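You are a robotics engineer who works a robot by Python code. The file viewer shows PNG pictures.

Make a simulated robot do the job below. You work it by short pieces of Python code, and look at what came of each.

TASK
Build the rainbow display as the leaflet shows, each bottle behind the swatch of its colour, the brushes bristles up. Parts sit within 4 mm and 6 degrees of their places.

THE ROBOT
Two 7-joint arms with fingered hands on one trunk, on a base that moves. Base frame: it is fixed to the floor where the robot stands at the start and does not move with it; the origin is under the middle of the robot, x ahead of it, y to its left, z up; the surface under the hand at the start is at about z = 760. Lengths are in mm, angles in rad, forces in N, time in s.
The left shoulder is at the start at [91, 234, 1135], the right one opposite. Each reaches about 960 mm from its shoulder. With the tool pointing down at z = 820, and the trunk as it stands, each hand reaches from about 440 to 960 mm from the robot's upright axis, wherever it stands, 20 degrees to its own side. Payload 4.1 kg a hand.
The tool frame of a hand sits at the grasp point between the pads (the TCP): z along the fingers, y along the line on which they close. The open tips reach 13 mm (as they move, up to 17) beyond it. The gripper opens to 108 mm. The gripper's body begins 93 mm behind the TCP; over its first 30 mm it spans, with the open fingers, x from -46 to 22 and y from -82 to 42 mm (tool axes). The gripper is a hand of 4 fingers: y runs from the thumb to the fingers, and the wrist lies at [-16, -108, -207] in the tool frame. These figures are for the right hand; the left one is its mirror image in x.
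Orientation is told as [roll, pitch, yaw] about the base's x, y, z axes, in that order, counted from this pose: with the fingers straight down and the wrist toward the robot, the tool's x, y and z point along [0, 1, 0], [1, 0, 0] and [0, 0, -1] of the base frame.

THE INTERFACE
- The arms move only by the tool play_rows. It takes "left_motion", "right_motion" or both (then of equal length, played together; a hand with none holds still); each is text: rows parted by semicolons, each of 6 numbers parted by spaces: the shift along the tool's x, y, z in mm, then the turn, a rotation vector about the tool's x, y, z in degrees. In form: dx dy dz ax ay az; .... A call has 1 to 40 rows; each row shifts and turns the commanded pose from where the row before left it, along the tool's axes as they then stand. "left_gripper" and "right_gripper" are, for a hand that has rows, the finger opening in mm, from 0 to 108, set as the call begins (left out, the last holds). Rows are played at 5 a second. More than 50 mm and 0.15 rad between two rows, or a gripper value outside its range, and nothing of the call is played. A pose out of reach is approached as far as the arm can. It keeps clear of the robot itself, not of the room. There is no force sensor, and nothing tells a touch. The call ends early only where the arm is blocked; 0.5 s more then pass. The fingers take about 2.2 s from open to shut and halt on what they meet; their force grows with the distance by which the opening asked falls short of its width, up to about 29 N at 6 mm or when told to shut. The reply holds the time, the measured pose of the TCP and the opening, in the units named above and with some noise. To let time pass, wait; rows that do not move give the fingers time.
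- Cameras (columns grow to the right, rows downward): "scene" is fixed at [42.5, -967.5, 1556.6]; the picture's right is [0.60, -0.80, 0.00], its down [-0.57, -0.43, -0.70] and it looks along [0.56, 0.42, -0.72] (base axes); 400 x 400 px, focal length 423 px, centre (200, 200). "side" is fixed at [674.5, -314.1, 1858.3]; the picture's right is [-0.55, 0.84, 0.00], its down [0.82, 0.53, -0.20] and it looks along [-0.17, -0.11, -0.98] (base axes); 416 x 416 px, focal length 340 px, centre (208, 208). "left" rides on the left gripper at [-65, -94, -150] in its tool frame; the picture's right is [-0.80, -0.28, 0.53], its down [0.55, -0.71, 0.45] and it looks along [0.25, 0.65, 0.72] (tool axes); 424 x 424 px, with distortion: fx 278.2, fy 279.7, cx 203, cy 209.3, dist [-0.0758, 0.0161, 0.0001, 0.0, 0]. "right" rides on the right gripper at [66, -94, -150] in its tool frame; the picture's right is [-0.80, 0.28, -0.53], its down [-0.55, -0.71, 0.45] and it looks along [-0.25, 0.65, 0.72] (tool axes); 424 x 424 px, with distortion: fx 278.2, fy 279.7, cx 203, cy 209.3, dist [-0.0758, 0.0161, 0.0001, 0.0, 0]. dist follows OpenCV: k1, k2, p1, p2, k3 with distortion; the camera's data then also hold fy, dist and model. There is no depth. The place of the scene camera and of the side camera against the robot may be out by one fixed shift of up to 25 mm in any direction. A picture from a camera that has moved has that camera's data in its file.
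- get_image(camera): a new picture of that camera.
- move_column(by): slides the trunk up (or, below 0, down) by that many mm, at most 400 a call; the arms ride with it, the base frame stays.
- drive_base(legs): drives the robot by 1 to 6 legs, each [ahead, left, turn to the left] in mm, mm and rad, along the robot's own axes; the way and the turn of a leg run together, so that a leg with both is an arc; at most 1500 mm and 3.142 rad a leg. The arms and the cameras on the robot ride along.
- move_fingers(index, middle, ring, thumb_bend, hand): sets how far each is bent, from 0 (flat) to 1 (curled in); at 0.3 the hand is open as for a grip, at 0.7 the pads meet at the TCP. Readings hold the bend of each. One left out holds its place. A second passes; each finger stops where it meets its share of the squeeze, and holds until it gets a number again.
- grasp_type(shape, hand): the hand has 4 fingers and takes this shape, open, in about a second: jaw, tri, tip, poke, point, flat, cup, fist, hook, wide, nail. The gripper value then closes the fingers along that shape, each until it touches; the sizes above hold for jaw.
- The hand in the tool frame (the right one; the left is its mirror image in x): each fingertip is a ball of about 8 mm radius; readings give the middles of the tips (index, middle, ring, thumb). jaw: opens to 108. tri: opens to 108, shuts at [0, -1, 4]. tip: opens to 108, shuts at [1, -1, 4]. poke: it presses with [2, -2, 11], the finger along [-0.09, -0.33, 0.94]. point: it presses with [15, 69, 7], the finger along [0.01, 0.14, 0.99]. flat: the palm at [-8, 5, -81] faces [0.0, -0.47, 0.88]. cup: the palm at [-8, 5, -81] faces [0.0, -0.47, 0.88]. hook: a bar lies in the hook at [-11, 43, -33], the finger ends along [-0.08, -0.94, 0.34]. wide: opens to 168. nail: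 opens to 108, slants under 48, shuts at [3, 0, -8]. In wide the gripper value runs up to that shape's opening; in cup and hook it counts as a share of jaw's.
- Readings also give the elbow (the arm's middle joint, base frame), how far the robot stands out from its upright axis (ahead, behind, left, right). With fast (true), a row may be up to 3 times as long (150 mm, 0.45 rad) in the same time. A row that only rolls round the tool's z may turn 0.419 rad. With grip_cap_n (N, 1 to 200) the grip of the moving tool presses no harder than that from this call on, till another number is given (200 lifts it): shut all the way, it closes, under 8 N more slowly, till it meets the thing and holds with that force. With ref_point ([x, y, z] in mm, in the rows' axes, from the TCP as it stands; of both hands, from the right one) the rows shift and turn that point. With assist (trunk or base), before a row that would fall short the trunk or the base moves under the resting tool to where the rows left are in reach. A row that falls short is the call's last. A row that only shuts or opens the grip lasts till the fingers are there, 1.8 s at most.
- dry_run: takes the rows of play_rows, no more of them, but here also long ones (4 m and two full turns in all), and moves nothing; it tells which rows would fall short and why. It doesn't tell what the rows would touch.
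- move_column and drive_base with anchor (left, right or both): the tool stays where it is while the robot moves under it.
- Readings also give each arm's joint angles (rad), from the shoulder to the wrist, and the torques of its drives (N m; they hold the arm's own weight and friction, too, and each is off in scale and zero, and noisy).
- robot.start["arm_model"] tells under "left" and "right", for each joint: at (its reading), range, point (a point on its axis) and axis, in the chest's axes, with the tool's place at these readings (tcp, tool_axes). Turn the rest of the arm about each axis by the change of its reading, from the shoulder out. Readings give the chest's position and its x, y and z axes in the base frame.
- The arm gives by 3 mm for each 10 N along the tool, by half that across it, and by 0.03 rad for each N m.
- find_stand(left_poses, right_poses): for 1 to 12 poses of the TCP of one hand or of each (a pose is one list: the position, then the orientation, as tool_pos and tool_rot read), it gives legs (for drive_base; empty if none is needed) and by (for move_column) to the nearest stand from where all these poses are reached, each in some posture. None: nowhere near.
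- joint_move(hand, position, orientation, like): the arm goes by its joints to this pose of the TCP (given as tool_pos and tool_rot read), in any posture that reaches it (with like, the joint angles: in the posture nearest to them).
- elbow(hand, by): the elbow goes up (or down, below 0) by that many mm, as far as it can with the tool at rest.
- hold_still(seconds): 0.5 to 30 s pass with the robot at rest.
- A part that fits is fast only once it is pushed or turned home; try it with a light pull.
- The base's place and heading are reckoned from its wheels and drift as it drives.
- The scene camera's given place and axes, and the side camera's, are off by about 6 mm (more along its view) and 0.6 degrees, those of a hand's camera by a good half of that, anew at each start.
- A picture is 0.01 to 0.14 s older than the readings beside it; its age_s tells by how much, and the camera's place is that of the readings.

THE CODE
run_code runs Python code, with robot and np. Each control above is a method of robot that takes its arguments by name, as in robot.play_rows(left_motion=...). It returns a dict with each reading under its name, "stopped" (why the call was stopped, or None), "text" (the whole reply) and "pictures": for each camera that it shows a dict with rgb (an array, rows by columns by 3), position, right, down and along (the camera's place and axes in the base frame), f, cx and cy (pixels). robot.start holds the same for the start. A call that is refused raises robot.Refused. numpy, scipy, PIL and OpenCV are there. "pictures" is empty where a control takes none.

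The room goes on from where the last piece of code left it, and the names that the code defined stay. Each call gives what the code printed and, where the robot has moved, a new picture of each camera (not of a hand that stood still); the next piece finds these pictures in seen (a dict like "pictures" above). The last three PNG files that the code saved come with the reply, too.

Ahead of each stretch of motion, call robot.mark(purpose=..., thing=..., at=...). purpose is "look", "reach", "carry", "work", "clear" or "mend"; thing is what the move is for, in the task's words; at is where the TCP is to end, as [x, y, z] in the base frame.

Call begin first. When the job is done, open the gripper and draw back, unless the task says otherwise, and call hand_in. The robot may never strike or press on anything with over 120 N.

Request:
begin()

```text
The code runs in /workdir/runs/start0.
t: 0.0
left_tool_pos: [674.2, -4.6, 1041.6]
left_tool_rot: [0.003, 0.002, -0.001]
left_width: 107.6
left_shape: jaw
left_bend: [0.3, 0.3, 0.3, 0.3]
left_fingertips: [[-9.3, 61.7, 3.1], [10.1, 61.7, 4.8], [27.9, 62.5, -0.1], [6.8, -60.5, 1.9]]
left_joint angles: [1.346, 0.489, -0.86, 1.817, 0.826, -1.855, 1.292]
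left_joint torques: [27.41, 2.43, 6.93, 0.65, -1.03, 0.29, 0.03]
left_elbow: [468.6, 300.2, 1086.3]
right_tool_pos: [458.2, -495.6, 984.1]
right_tool_rot: [0.001, 0.003, -0.003]
right_width: 107.8
right_shape: jaw
right_bend: [0.3, 0.3, 0.3, 0.3]
right_fingertips: [[9.2, 61.5, 4.2], [-9.6, 62.5, 4.8], [-28.2, 61.9, -0.2], [-7.1, -61.0, 1.7]]
right_joint angles: [0.103, 2.457, -0.731, 2.335, 0.862, -0.084, 1.353]
right_joint torques: [7.76, 11.58, 5.88, -4.73, -0.26, 0.32, -0.13]
right_elbow: [75.7, -496.6, 1402.7]
trunk travel left (down, up): [-625.0, 315.0]
robot x, y, heading: [-1.1, 1.7, -0.005]
stands out: [756.0, 289.0, 366.0, 580.0]
chest position: [4.3, -1.8, 1116.7]
chest axes: [[1.0, 0.0, -0.0034], [0.0, 1.0, 0.0016], [0.0034, -0.0016, 1.0]]
at 0 s; pictures: scene, right, left, side
```

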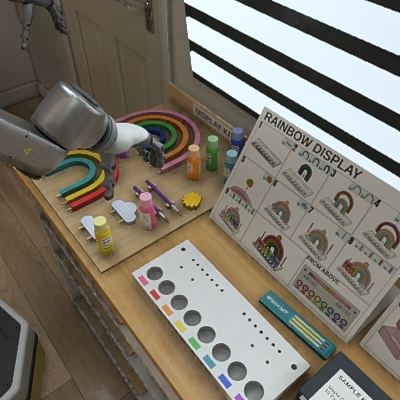

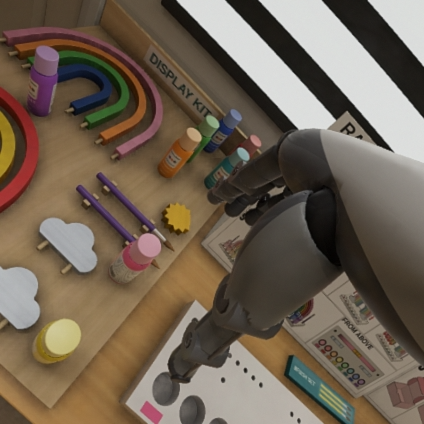

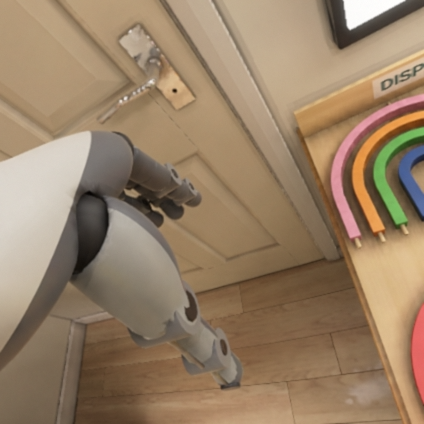

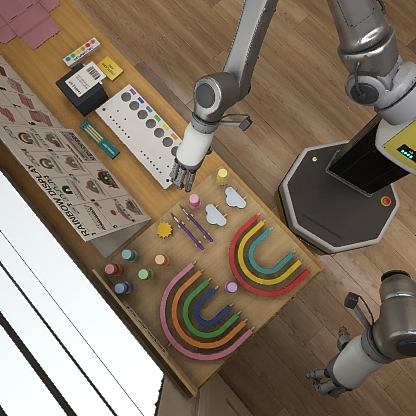

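```python
import numpy as np, cv2
from PIL import Image
S=robot.start
print(S.keys())
for k,v in S['pictures'].items():
    print(k,{a:(b if a!='rgb' else b.shape) for a,b in v.items()})
print(S['arm_model'])
def up(img,box,s,name):
    x0,y0,x1,y1=box
    im=cv2.resize(img[y0:y1,x0:x1],None,fx=s,fy=s,interpolation=cv2.INTER_CUBIC)
    Image.fromarray(im).save(name)
up(S['pictures']['scene']['rgb'],(200,95,400,350),5,'a.png')
up(S['pictures']['scene']['rgb'],(0,80,260,290),4,'b.png')
up(S['pictures']['side']['rgb'],(0,0,416,416),3,'c.png')
```

```text
dict_keys(['stopped', 'text', 't', 'left_tool_pos', 'left_tool_rot', 'left_width', 'left_shape', 'left_bend', 'left_fingertips', 'left_joint angles', 'left_joint torques', 'left_elbow', 'right_tool_pos', 'right_tool_rot', 'right_width', 'right_shape', 'right_bend', 'right_fingertips', 'right_joint angles', 'right_joint torques', 'right_elbow', 'trunk travel left (down, up)', 'robot x, y, heading', 'stands out', 'chest position', 'chest axes', 'pictures', 'arm_model'])
scene {'position': array([  42.5, -967.5, 1556.6]), 'right': array([ 0.5986, -0.801 ,  0.    ]), 'down': array([-0.5748, -0.4296, -0.6964]), 'along': array([ 0.5579,  0.4169, -0.7176]), 'f': 422.7, 'cx': 200.0, 'cy': 200.0, 'age_s': 0.079, 'rgb': (400, 400, 3)}
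right {'position': array([ 363.7, -429.9, 1134.4]), 'right': array([ 0.2826, -0.7983,  0.5317]), 'down': array([-0.7071, -0.548 , -0.4469]), 'along': array([ 0.6482, -0.2497, -0.7194]), 'f': 278.2, 'cx': 203.0, 'cy': 209.3, 'fy': 279.7, 'dist': array([-0.0758,  0.0161,  0.0001,  0.    ,  0.    ]), 'model': 'radial', 'age_s': 0.076, 'rgb': (424, 424, 3)}
left {'position': array([ 582.1,  -69. , 1190.8]), 'right': array([-0.2837, -0.7972, -0.5329]), 'down': array([-0.7056,  0.55  , -0.447 ]), 'along': array([ 0.6494,  0.2491, -0.7185]), 'f': 278.2, 'cx': 203.0, 'cy': 209.3, 'fy': 279.7, 'dist': array([-0.0758,  0.0161,  0.0001,  0.    ,  0.    ]), 'model': 'radial', 'age_s': 0.086, 'rgb': (424, 424, 3)}
side {'position': array([ 674.5, -314.1, 1858.3]), 'right': array([-0.5461,  0.8377,  0.    ]), 'down': array([ 0.82  ,  0.5345, -0.2049]), 'along': array([-0.1716, -0.1119, -0.9788]), 'f': 339.8, 'cx': 208.0, 'cy': 208.0, 'age_s': 0.08, 'rgb': (416, 416, 3)}
{'left': {'at': [1.34635, 0.48887, -0.86027, 1.81689, 0.82467, -1.85494, 1.29154], 'range': [[-1.15192, 2.96706], [-0.40143, 2.56563], [-2.56563, 2.56563], [0.03491, 2.51327], [-2.86234, 2.86234], [-2.00713, 2.00713], [-3.00197, 3.00197]], 'point': [[66.1, 167.5, 0.3], [87.3, 236.1, 16.4], [197.3, 264.1, -0.9], [463.1, 301.4, -29.9], [498.8, 204.6, 9.0], [557.8, 15.8, 133.5], [591.1, 15.7, 89.7]], 'axis': [[0.001, -0.9558, -0.2939], [0.2193, -0.2866, 0.9326], [-0.9581, -0.2437, 0.1504], [-0.0461, -0.3871, -0.9209], [-0.0407, 0.9219, -0.3854], [-0.7643, -0.2772, -0.5823], [-0.6064, 0.0016, 0.7952]], 'slides': [False, False, False, False, False, False, False], 'tcp': [667.2, -0.9, -72.8], 'tool_axes': [[-0.0003, 1.0, -0.0022], [1.0, 0.0003, 0.0057], [0.0057, -0.0022, -1.0]]}, 'right': {'at': [0.10367, 2.45812, -0.73077,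 2.33438, 0.86237, -0.08395, 1.35263], 'range': [[-1.15192, 2.96706], [-0.40143, 2.56563], [-2.56563, 2.56563], [0.03491, 2.51327], [-2.86234, 2.86234], [-2.00713, 2.00713], [-3.00197, 3.00197]], 'point': [[66.1, -163.8, 0.8], [68.4, -237.4, 1.0], [61.5, -309.9, 89.9], [70.6, -494.6, 286.4], [152.1, -511.4, 214.0], [341.6, -507.7, 77.2], [374.9, -507.9, 33.5]], 'axis': [[-0.001, -0.9549, 0.2971], [-0.9943, -0.0308, -0.1023], [-0.06, -0.6311, 0.7734], [0.5979, 0.5977, 0.5341], [0.6189, 0.0793, -0.7815], [0.7759, -0.217, 0.5924], [0.6064, -0.0025, -0.7951]], 'slides': [False, False, False, False, False, False, False], 'tcp': [451.0, -492.1, -129.2], 'tool_axes': [[0.0019, 1.0, -0.0018], [1.0, -0.0019, 0.0058], [0.0058, -0.0018, -1.0]]}}
at 0 s; pictures: a.png, b.png, c.png
```

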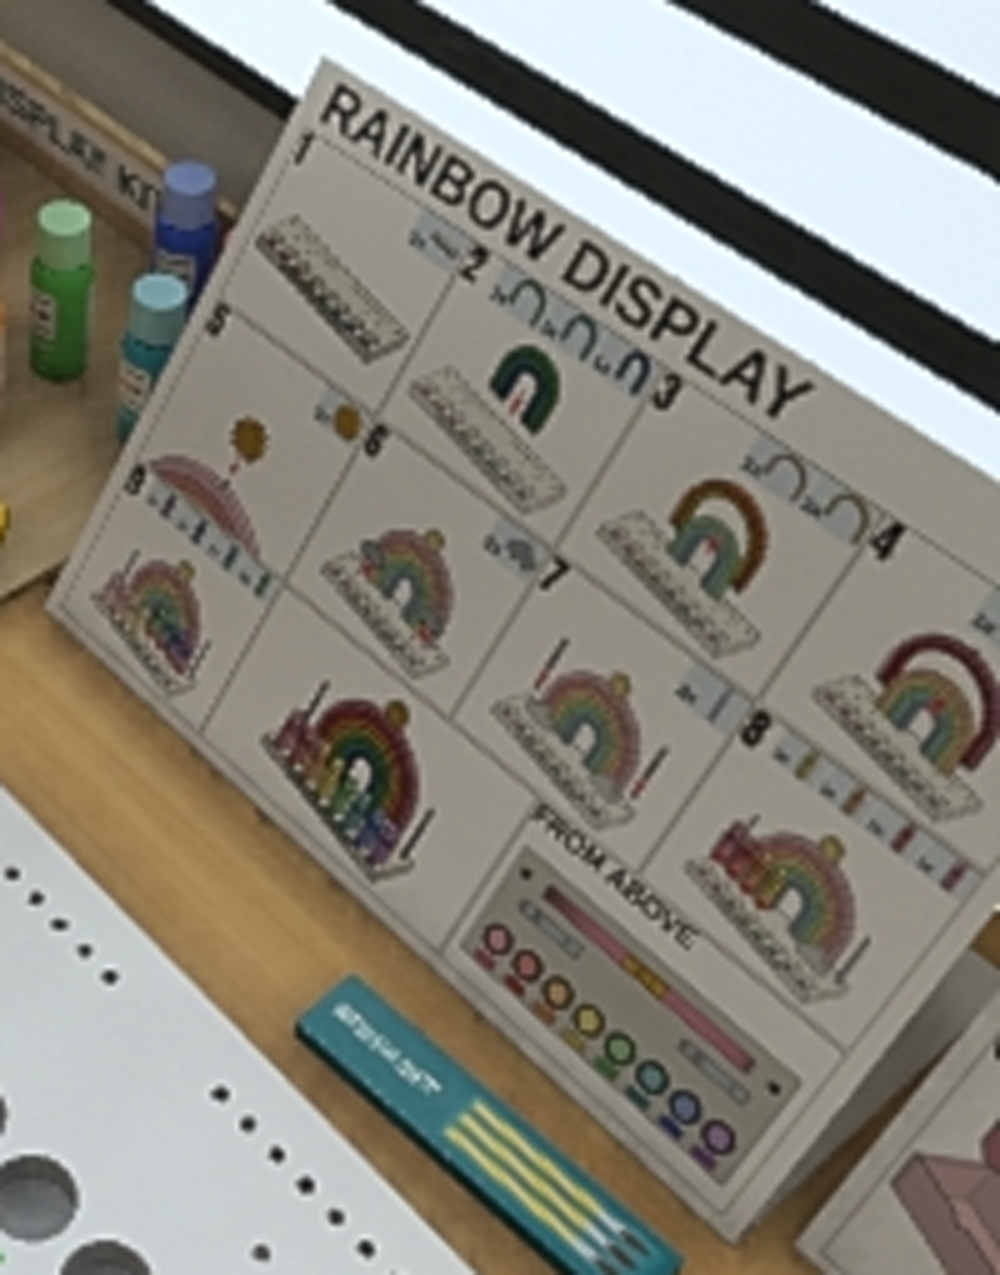

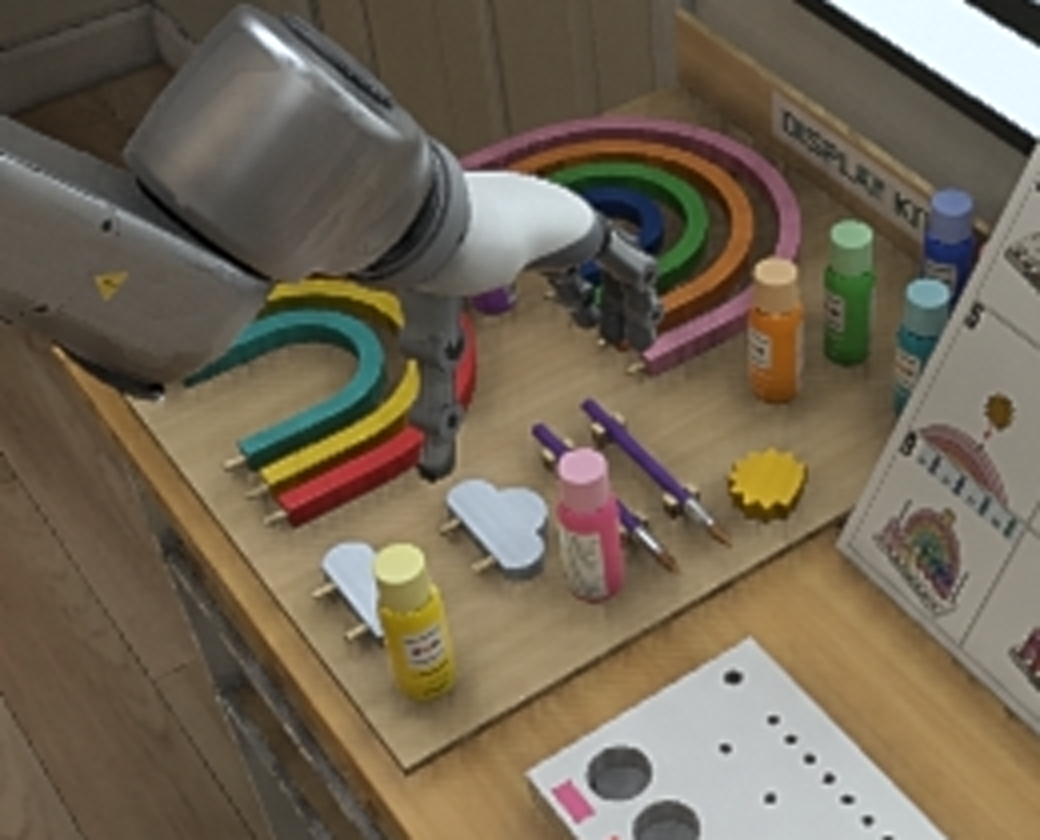

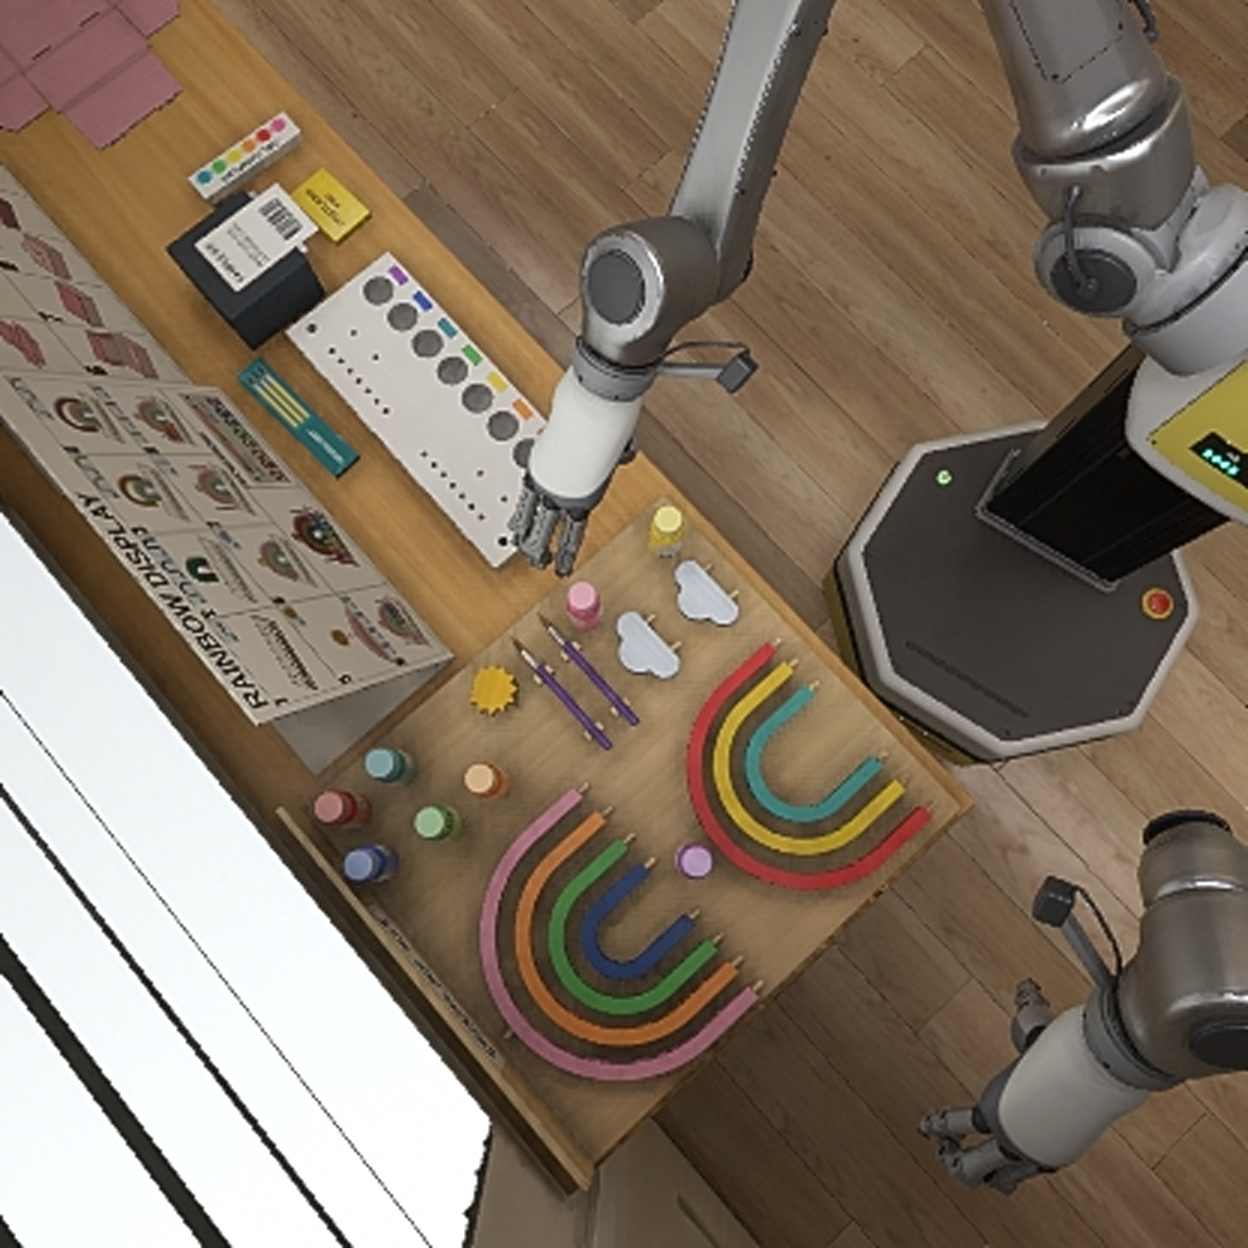

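```python
import time
def avg(cam,n=8):
    ps=[robot.get_image(camera=cam) for _ in range(n)]
    p=dict(ps[-1]['pictures'][cam])
    p['rgb']=np.mean([q['pictures'][cam]['rgb'].astype(np.float32) for q in ps],0)
    return p
r=robot.get_image(camera='scene'); print(r.keys(), r['text'])
P0={c:avg(c,8) for c in ['scene','side','right','left']}
def proj(p,X):
    X=np.asarray(X,float); d=X-p['position']
    z=d@p['along']; x=d@p['right']/z; y=d@p['down']/z
    if 'dist' in p:
        k=p['dist']; r2=x*x+y*y; s=1+k[0]*r2+k[1]*r2*r2
        x,y=x*s+2*k[2]*x*y+k[3]*(r2+2*x*x), y*s+k[2]*(r2+2*y*y)+2*k[3]*x*y
    return np.stack([p['cx']+p['f']*x,p['cy']+p.get('fy',p['f'])*y],-1)
def ray(p,uv):
    uv=np.asarray(uv,float)
    x=(uv[...,0]-p['cx'])/p['f']; y=(uv[...,1]-p['cy'])/p.get('fy',p['f'])
    if 'dist' in p:
        k=p['dist']; x0,y0=x,y
        for i in range(10):
            r2=x*x+y*y; s=1+k[0]*r2+k[1]*r2*r2; x=x0/s; y=y0/s
    d=x[...,None]*p['right']+y[...,None]*p['down']+p['along']
    return d/np.linalg.norm(d,axis=-1,keepdims=True)
def onz(p,uv,z):
    d=ray(p,uv); t=(z-p['position'][2])/d[...,2]
    return p['position']+d*t[...,None]
def tri(obs):
    A=np.zeros((3,3));b=np.zeros(3)
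    for p,uv in obs:
        d=ray(p,uv); M=np.eye(3)-np.outer(d,d); A+=M; b+=M@p['position']
    X=np.linalg.solve(A,b)
    return X,[np.round(proj(p,X)-np.array(uv),1) for p,uv in obs]
def u8(a): return np.clip(a,0,255).astype(np.uint8)
def ortho(p,z,xr,yr,s=2,name=None,grid=50):
    # picture: up = +x, left = +y
    xs=np.arange(xr[1],xr[0],-1/s); ys=np.arange(yr[1],yr[0],-1/s)
    X,Y=np.meshgrid(xs,ys,indexing='ij')
    uv=proj(p,np.stack([X,Y,np.full_like(X,z)],-1)).astype(np.float32)
    im=u8(cv2.remap(p['rgb'].astype(np.float32),uv[...,0]-0.5,uv[...,1]-0.5,cv2.INTER_CUBIC)).copy()
    if grid:
        for x in range(int(np.ceil(xr[0]/grid))*grid,int(xr[1]),grid):
            r=int((xr[1]-x)*s); cv2.line(im,(0,r),(12,r),(255,255,0),1); cv2.putText(im,str(x),(14,r+4),0,0.4,(255,255,0),1)
            for y in range(int(np.ceil(yr[0]/grid))*grid,int(yr[1]),grid):
                c=int((yr[1]-y)*s); cv2.drawMarker(im,(c,r),(0,255,255),cv2.MARKER_CROSS,5,1)
        for y in range(int(np.ceil(yr[0]/grid))*grid,int(yr[1]),grid):
            c=int((yr[1]-y)*s); cv2.putText(im,str(y),(c-16,12),0,0.4,(255,255,0),1)
    if name: Image.fromarray(im).save(name)
    return im
ortho(P0['side'],765,(200,1000),(-1150,50),1.1,'a.png')
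ortho(P0['scene'],765,(200,1000),(-1150,50),1.1,'b.png')
up(u8(P0['right']['rgb']),(0,0,424,424),3,'c.png')
```

```text
dict_keys(['stopped', 'text', 'taken', 'pictures']) taken
at 0 s; pictures: a.png, b.png, c.png
```

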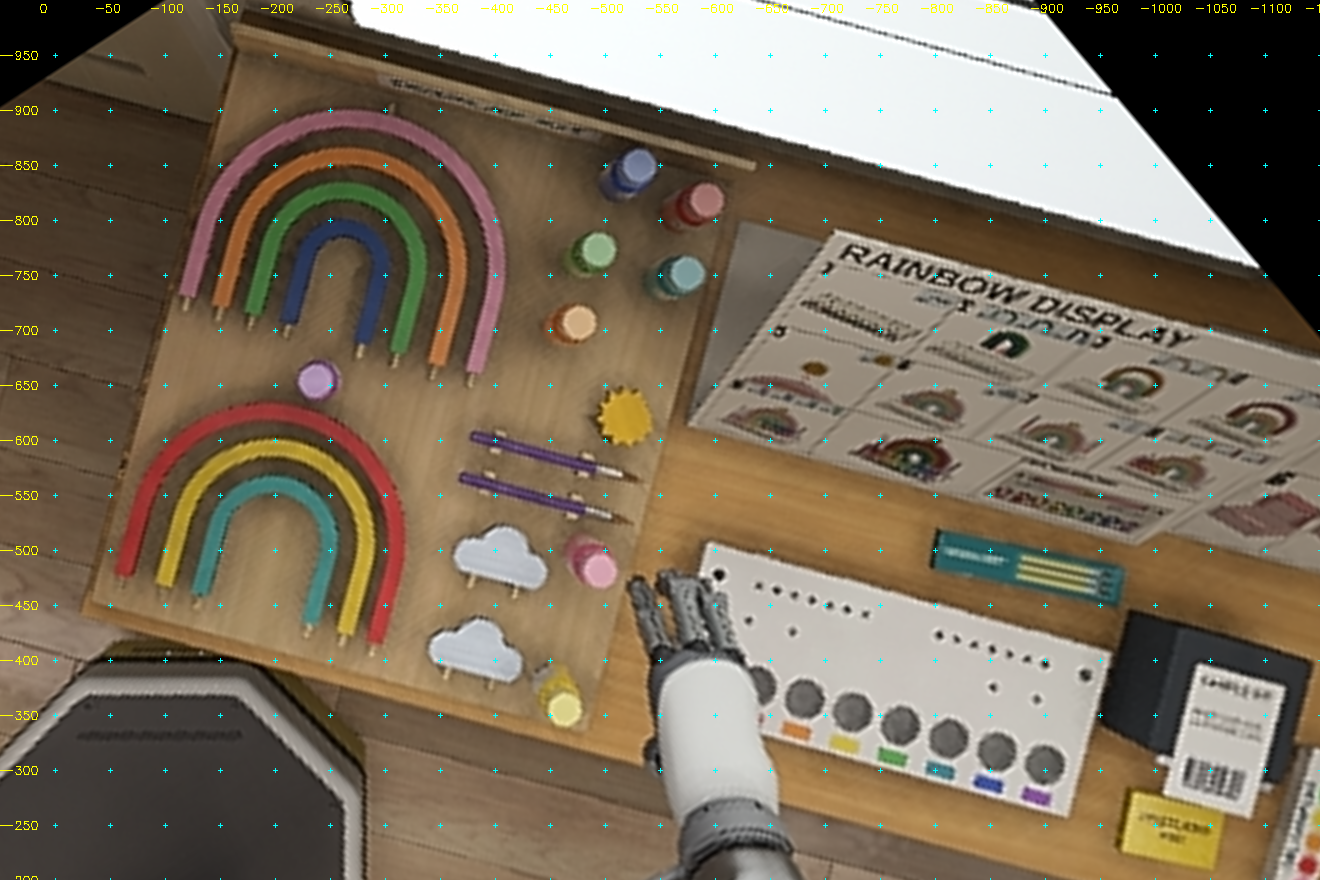

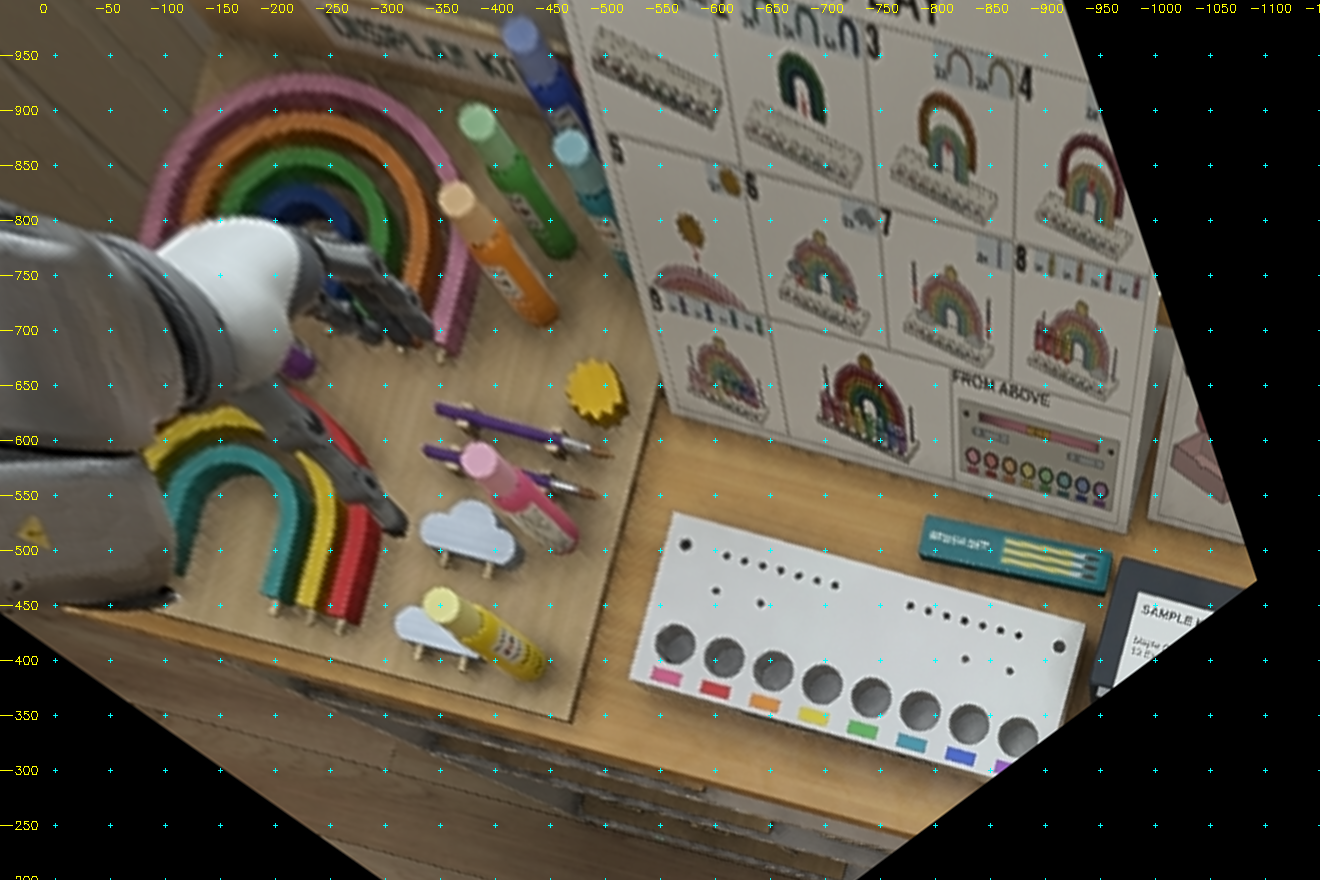

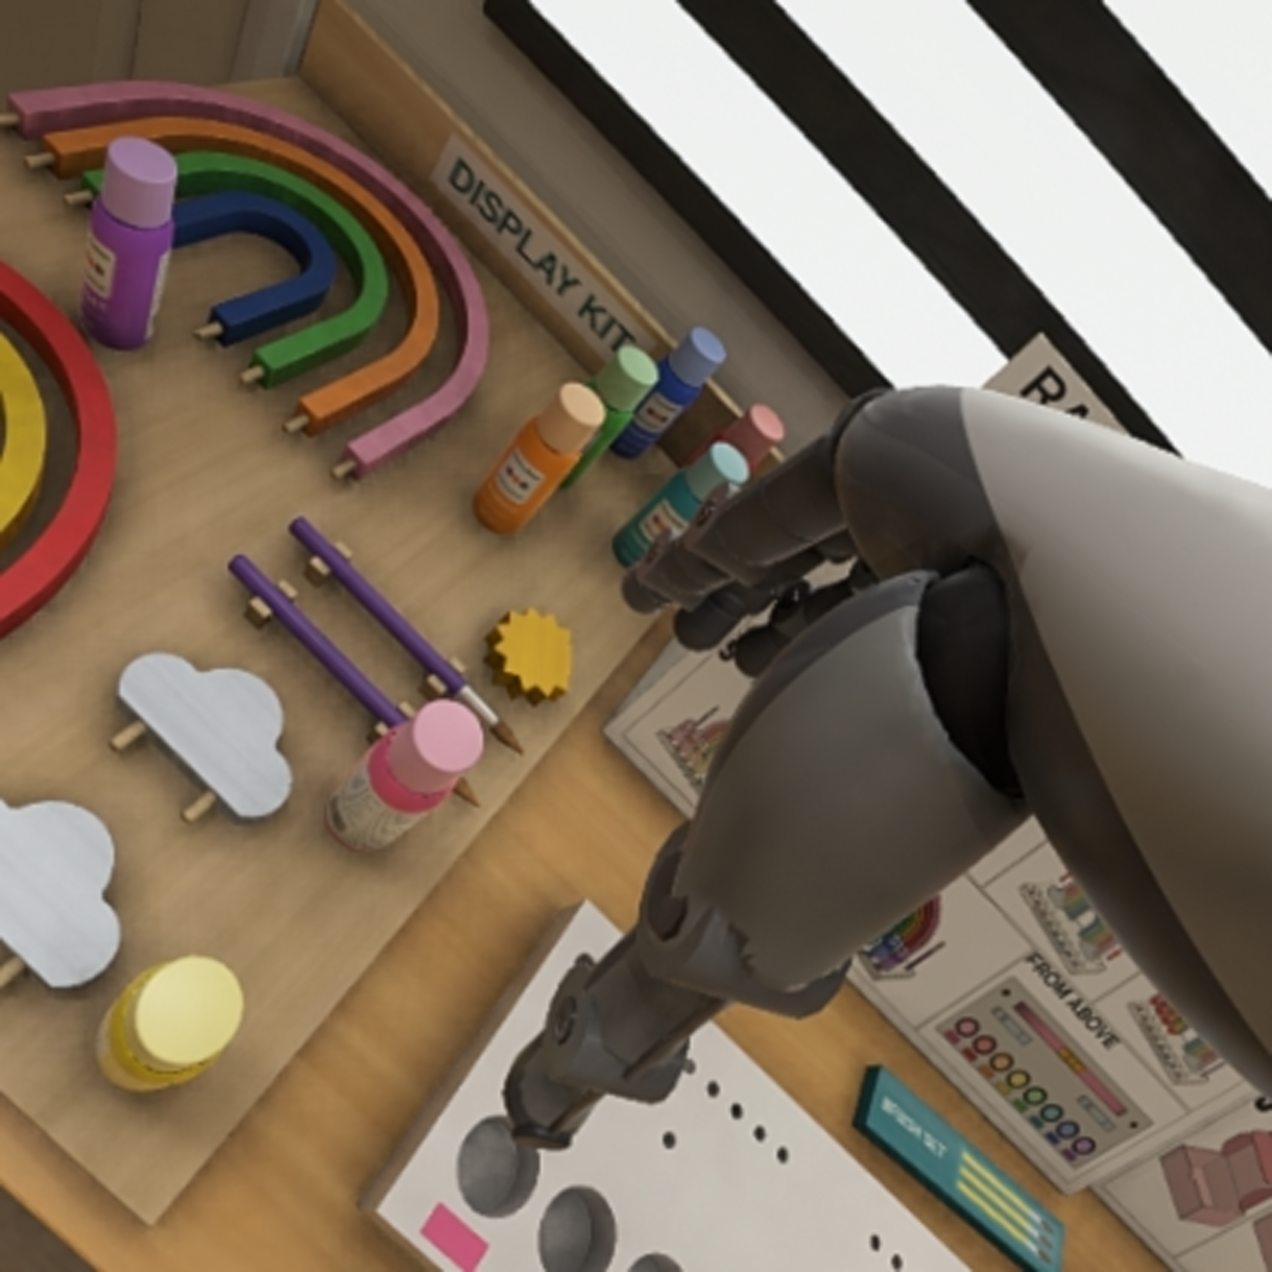

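```python
from scipy.optimize import least_squares
from scipy.spatial.transform import Rotation as Rot
np.set_printoptions(precision=1,suppress=True,linewidth=150)
R3=lambda a,b:(a/3,b/3)
SC4=lambda a,b:(a/4,80+b/4)
SC5=lambda a,b:(200+a/5,95+b/5)
pts={
'pinkpeg':{'right':R3(335,472),'side':R3(587,784),'scene':SC4(628,371)},
'orpeg':{'right':R3(287,428),'side':R3(610,808)},
'grpeg':{'right':R3(244,380),'side':R3(633,834)},
'blpeg':{'right':R3(197,336),'side':R3(654,858)},
'c_purple':{'right':R3(141,161),'side':R3(694,861)},
'c_orange':{'right':R3(582,405),'side':R3(481,778),'scene':SC4(776,271)},
'c_green':{'right':R3(636,367),'side':R3(431,823),'scene':SC4(851,235)},
'c_blue':{'right':R3(706,346),'side':R3(360,866),'scene':SC4(952,203)},
'c_red':{'right':R3(764,422),'side':R3(330,808)},
'c_teal':{'right':R3(728,463),'side':R3(381,764),'scene':SC4(927,294)},
'c_pink':{'right':R3(447,736),'side':R3(584,600),'scene':SC4(583,466)},
'c_yellow':{'right':R3(189,1009),'side':R3(668,520),'scene':SC4(400,563)},
'b_bl':{'right':R3(586,900),'side':R3(499,566),'scene':SC4(751,638)},
'b_fl':{'right':R3(376,1212),'scene':SC4(528,775)},
'tray_fr':{'right':R3(152,1224),'scene':SC4(407,771)},
'leaf_tl':{'right':R3(1042,333),'side':R3(257,724),'scene':SC5(323,58)},
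'leaf_bl':{'right':R3(606,733),'side':R3(452,658),'scene':SC4(838,547)},
'leaf_br':{'right':R3(1073,1193),'side':R3(219,388),'scene':SC5(735,1243)},
'sun':{'right':R3(534,650),'side':R3(494,690),'scene':SC4(768,478)},
'br1end':{'right':R3(297,524),'side':R3(609,747),'scene':SC4(588,404)},
'br2end':{'right':R3(236,563),'side':R3(637,723),'scene':SC4(537,428)},
'br1tip':{'right':R3(522,753),'side':R3(513,638),'scene':SC4(731,544)},
'h7':{'right':R3(782,1155),'side':R3(425,454),'scene':SC5(110,976)},
'h8':{'right':R3(874,1242),'side':R3(386,410),'scene':SC5(220,1094)},
'h9':{'right':R3(896,1262),'side':R3(377,400),'scene':SC5(247,1124)},
'cl2':{'right':R3(668,1140),'side':R3(480,473),'scene':SC4(770,798)},
}
def adj(p,d):
    q=dict(p); Rm=Rot.from_rotvec(d[3:6]).as_matrix()
    q['position']=p['position']+d[:3]
    for k in['right','down','along']: q[k]=Rm@p[k]
    return q
names=list(pts); cams=['right','side','scene']
X0=np.array([tri([(P0[c],uv) for c,uv in pts[n].items()])[0] for n in names])
def res(x):
    C={c:adj(P0[c],x[6*i:6*i+6]) for i,c in enumerate(cams)}
    X=x[18:].reshape(-1,3); r=[]
    for n,Xn in zip(names,X):
        for c,uv in pts[n].items(): r+=list((proj(C[c],Xn)-uv)/0.4)
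    r+=list(x[0:3]/2)+list(x[3:6]/0.004)+list(x[6:9]/15)+list(x[9:12]/0.007)+list(x[12:15]/15)+list(x[15:18]/0.007)+list((x[6:9]-x[12:15])/7)
    return np.array(r)
so=least_squares(res,np.r_[np.zeros(18),X0.ravel()],loss='soft_l1')
print(so.x[:18].reshape(3,6)*[1,1,1,57.3,57.3,57.3], np.sqrt(np.mean(so.fun**2)))
C0={c:adj(P0[c],so.x[6*i:6*i+6]) for i,c in enumerate(cams)}
XX=dict(zip(names,so.x[18:].reshape(-1,3)))
for n in names: print(n,XX[n])
d=XX['leaf_bl']-XX['leaf_br'];print(np.degrees(np.arctan2(-d[0],d[1])))
d=XX['b_bl']-XX['b_fl'];print(np.degrees(np.arctan2(d[1],d[0])))
# leaflet rectified
def plane_view(p,O,ex,ey,w,h,s):
    A,B=np.meshgrid(np.arange(0,w,1/s),np.arange(0,h,1/s))
    uv=proj(p,O+A[...,None]*ex+B[...,None]*ey).astype(np.float32)
    return u8(cv2.remap(p['rgb'].astype(np.float32),uv[...,0]-0.5,uv[...,1]-0.5,cv2.INTER_LANCZOS4))
ex=XX['leaf_br']-XX['leaf_bl'];W=np.linalg.norm(ex);ex/=W
ey=XX['leaf_bl']-XX['leaf_tl'];H=np.linalg.norm(ey);ey/=H
print(W,H)
im=plane_view(C0['scene'],XX['leaf_tl'],ex,ey,W,H,3.3)
Image.fromarray(u8(im.astype(float)*1.4)).save('a.png')
im=plane_view(C0['side'],XX['leaf_tl'],ex,ey,W,H,3.3)
Image.fromarray(u8(im.astype(float)*1.5)).save('b.png')
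```

```text
[[-0.1  0.   0.1  0.2  0.2 -0. ]
 [ 3.1  0.4 -3.  -0.2 -0.5  0. ]
 [ 5.3 -2.3 -4.6 -0.4 -0.  -0.2]] 0.5918608371765978
pinkpeg [ 661.2 -377.8  780.7]
orpeg [ 669.  -344.5  779.7]
grpeg [ 678.8 -311.8  780.5]
blpeg [ 686.5 -279.   779.6]
c_purple [ 666.2 -247.   872.8]
c_orange [ 714.2 -462.   871.7]
c_green [ 774.7 -477.8  870.2]
c_blue [ 843.9 -511.2  869.4]
c_red [ 815.9 -565.8  869.4]
c_teal [ 755.2 -550.2  870.3]
c_pink [ 513.2 -478.4  870. ]
c_yellow [ 399.7 -449.2  871.1]
b_bl [ 522.6 -588.3  789. ]
b_fl [ 378.1 -549.3  786.6]
tray_fr [ 349.7 -482.6  765.4]
leaf_tl [ 771.6 -614.9 1026.9]
leaf_bl [ 626.7 -577.7  766.1]
leaf_br [ 518.  -983.8  768.4]
sun [ 634.2 -515.6  783.3]
br1end [ 617.5 -380.1  783.9]
br2end [ 580.  -370.   784.4]
br1tip [ 576.2 -532.   783.4]
h7 [ 459.  -728.   788.6]
h8 [ 440.8 -793.8  788.3]
h9 [ 436.4 -809.4  788.6]
cl2 [ 443.5 -663.1  788.5]
-14.98581598064453
-15.111486792347266
420.37868801945416 300.63703000581876
at 0 s; pictures: a.png, b.png
```

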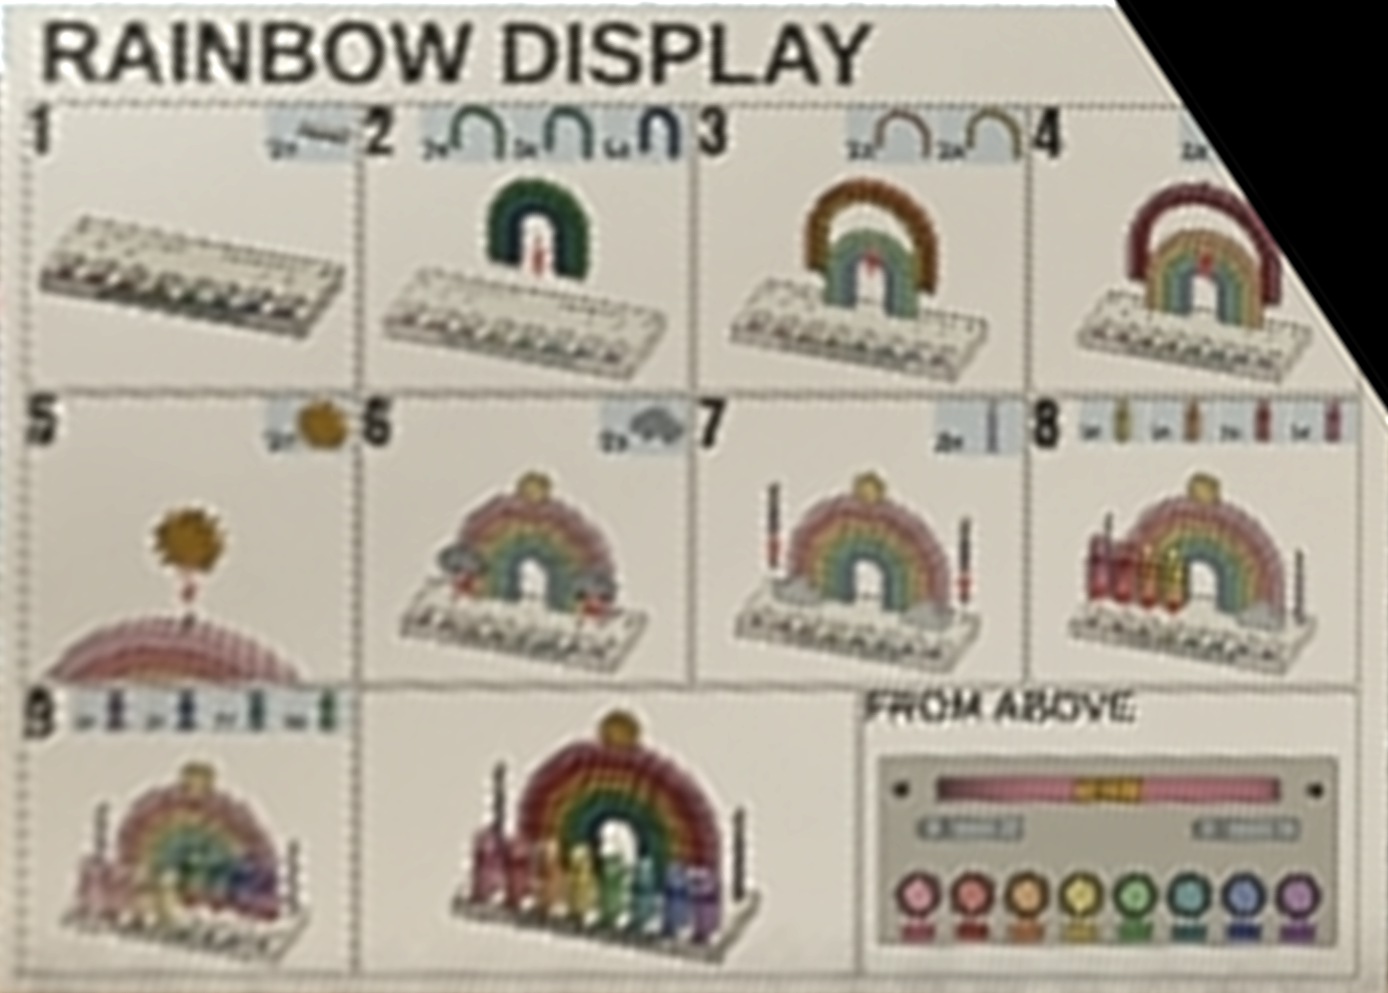

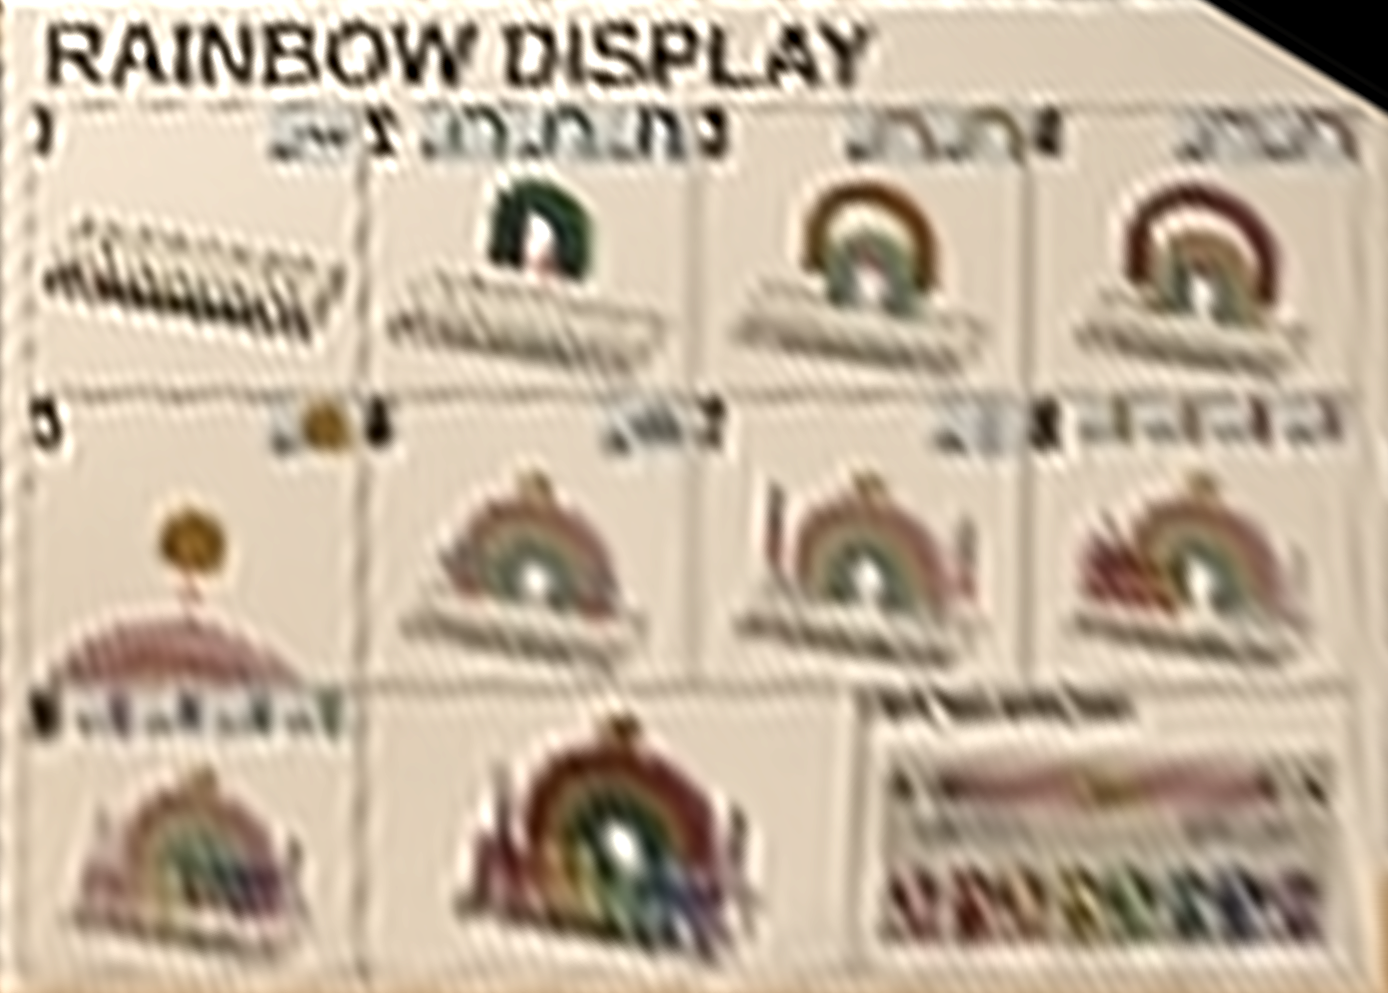

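```python
TH=np.radians(-15.0)
U=np.array([np.cos(TH),np.sin(TH),0]);V=np.array([-np.sin(TH),np.cos(TH),0]);Z=np.array([0,0,1.])
RT=np.stack([U,V,Z],1)
def W_(u,v,z): return RT@np.array([u,v,z],float)
def T_(X): return np.asarray(X)@RT
def orthoT(p,z,ur,vr,s=3,name=None,grid=20,gain=1.0):
    us=ur[1]-(np.arange(int((ur[1]-ur[0])*s))+.5)/s; vs=vr[1]-(np.arange(int((vr[1]-vr[0])*s))+.5)/s
    A,B=np.meshgrid(us,vs,indexing='ij')
    uv=proj(p,np.stack([A,B,np.full_like(A,z)],-1)@RT.T).astype(np.float32)
    im=u8(gain*cv2.remap(p['rgb'].astype(np.float32),uv[...,0]-0.5,uv[...,1]-0.5,cv2.INTER_CUBIC)).copy()
    if grid:
        for x in range(int(np.ceil(ur[0]/grid))*grid,int(ur[1]),grid):
            r=int((ur[1]-x)*s); cv2.putText(im,str(x),(2,r+4),0,0.4,(255,255,0),1)
            for y in range(int(np.ceil(vr[0]/grid))*grid,int(vr[1]),grid):
                c=int((vr[1]-y)*s); cv2.drawMarker(im,(c,r),(0,255,255),cv2.MARKER_CROSS,3,1)
        for y in range(int(np.ceil(vr[0]/grid))*grid,int(vr[1]),grid):
            c=int((vr[1]-y)*s); cv2.putText(im,str(y),(c-16,12),0,0.4,(255,255,0),1)
    if name: Image.fromarray(im).save(name)
    return im
for n in names: print(n,T_(XX[n]))
orthoT(C0['side'],786,(440,980),(-400,110),2.4,'a.png',gain=1.3)
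orthoT(C0['scene'],788.5,(480,680),(-840,-410),3.2,'b.png')
up(u8(P0['right']['rgb']*1.3),(0,20,210,290),5,'c.png')
```

```text
pinkpeg [ 736.5 -193.7  780.7]
orpeg [ 735.3 -159.6  779.7]
grpeg [ 736.3 -125.5  780.5]
blpeg [735.3 -91.8 779.6]
c_purple [707.4 -66.1 872.8]
c_orange [ 809.4 -261.4  871.7]
c_green [ 871.9 -261.   870.2]
c_blue [ 947.4 -275.3  869.4]
c_red [ 934.6 -335.4  869.4]
c_teal [ 871.9 -336.   870.3]
c_pink [ 619.6 -329.3  870. ]
c_yellow [ 502.4 -330.4  871.1]
b_bl [ 657.1 -433.   789. ]
b_fl [ 507.3 -432.7  786.6]
tray_fr [ 462.7 -375.7  765.4]
leaf_tl [ 904.5 -394.3 1026.9]
leaf_bl [ 754.9 -395.8  766.1]
leaf_br [ 755.  -816.2  768.4]
sun [ 746.1 -333.9  783.3]
br1end [ 694.8 -207.4  783.9]
br2end [ 656.  -207.2  784.4]
br1tip [ 694.3 -364.7  783.4]
h7 [ 631.8 -584.4  788.6]
h8 [ 631.2 -652.7  788.3]
h9 [ 631.  -668.9  788.6]
cl2 [ 600.  -525.8  788.5]
at 0 s; pictures: a.png, b.png, c.png
```

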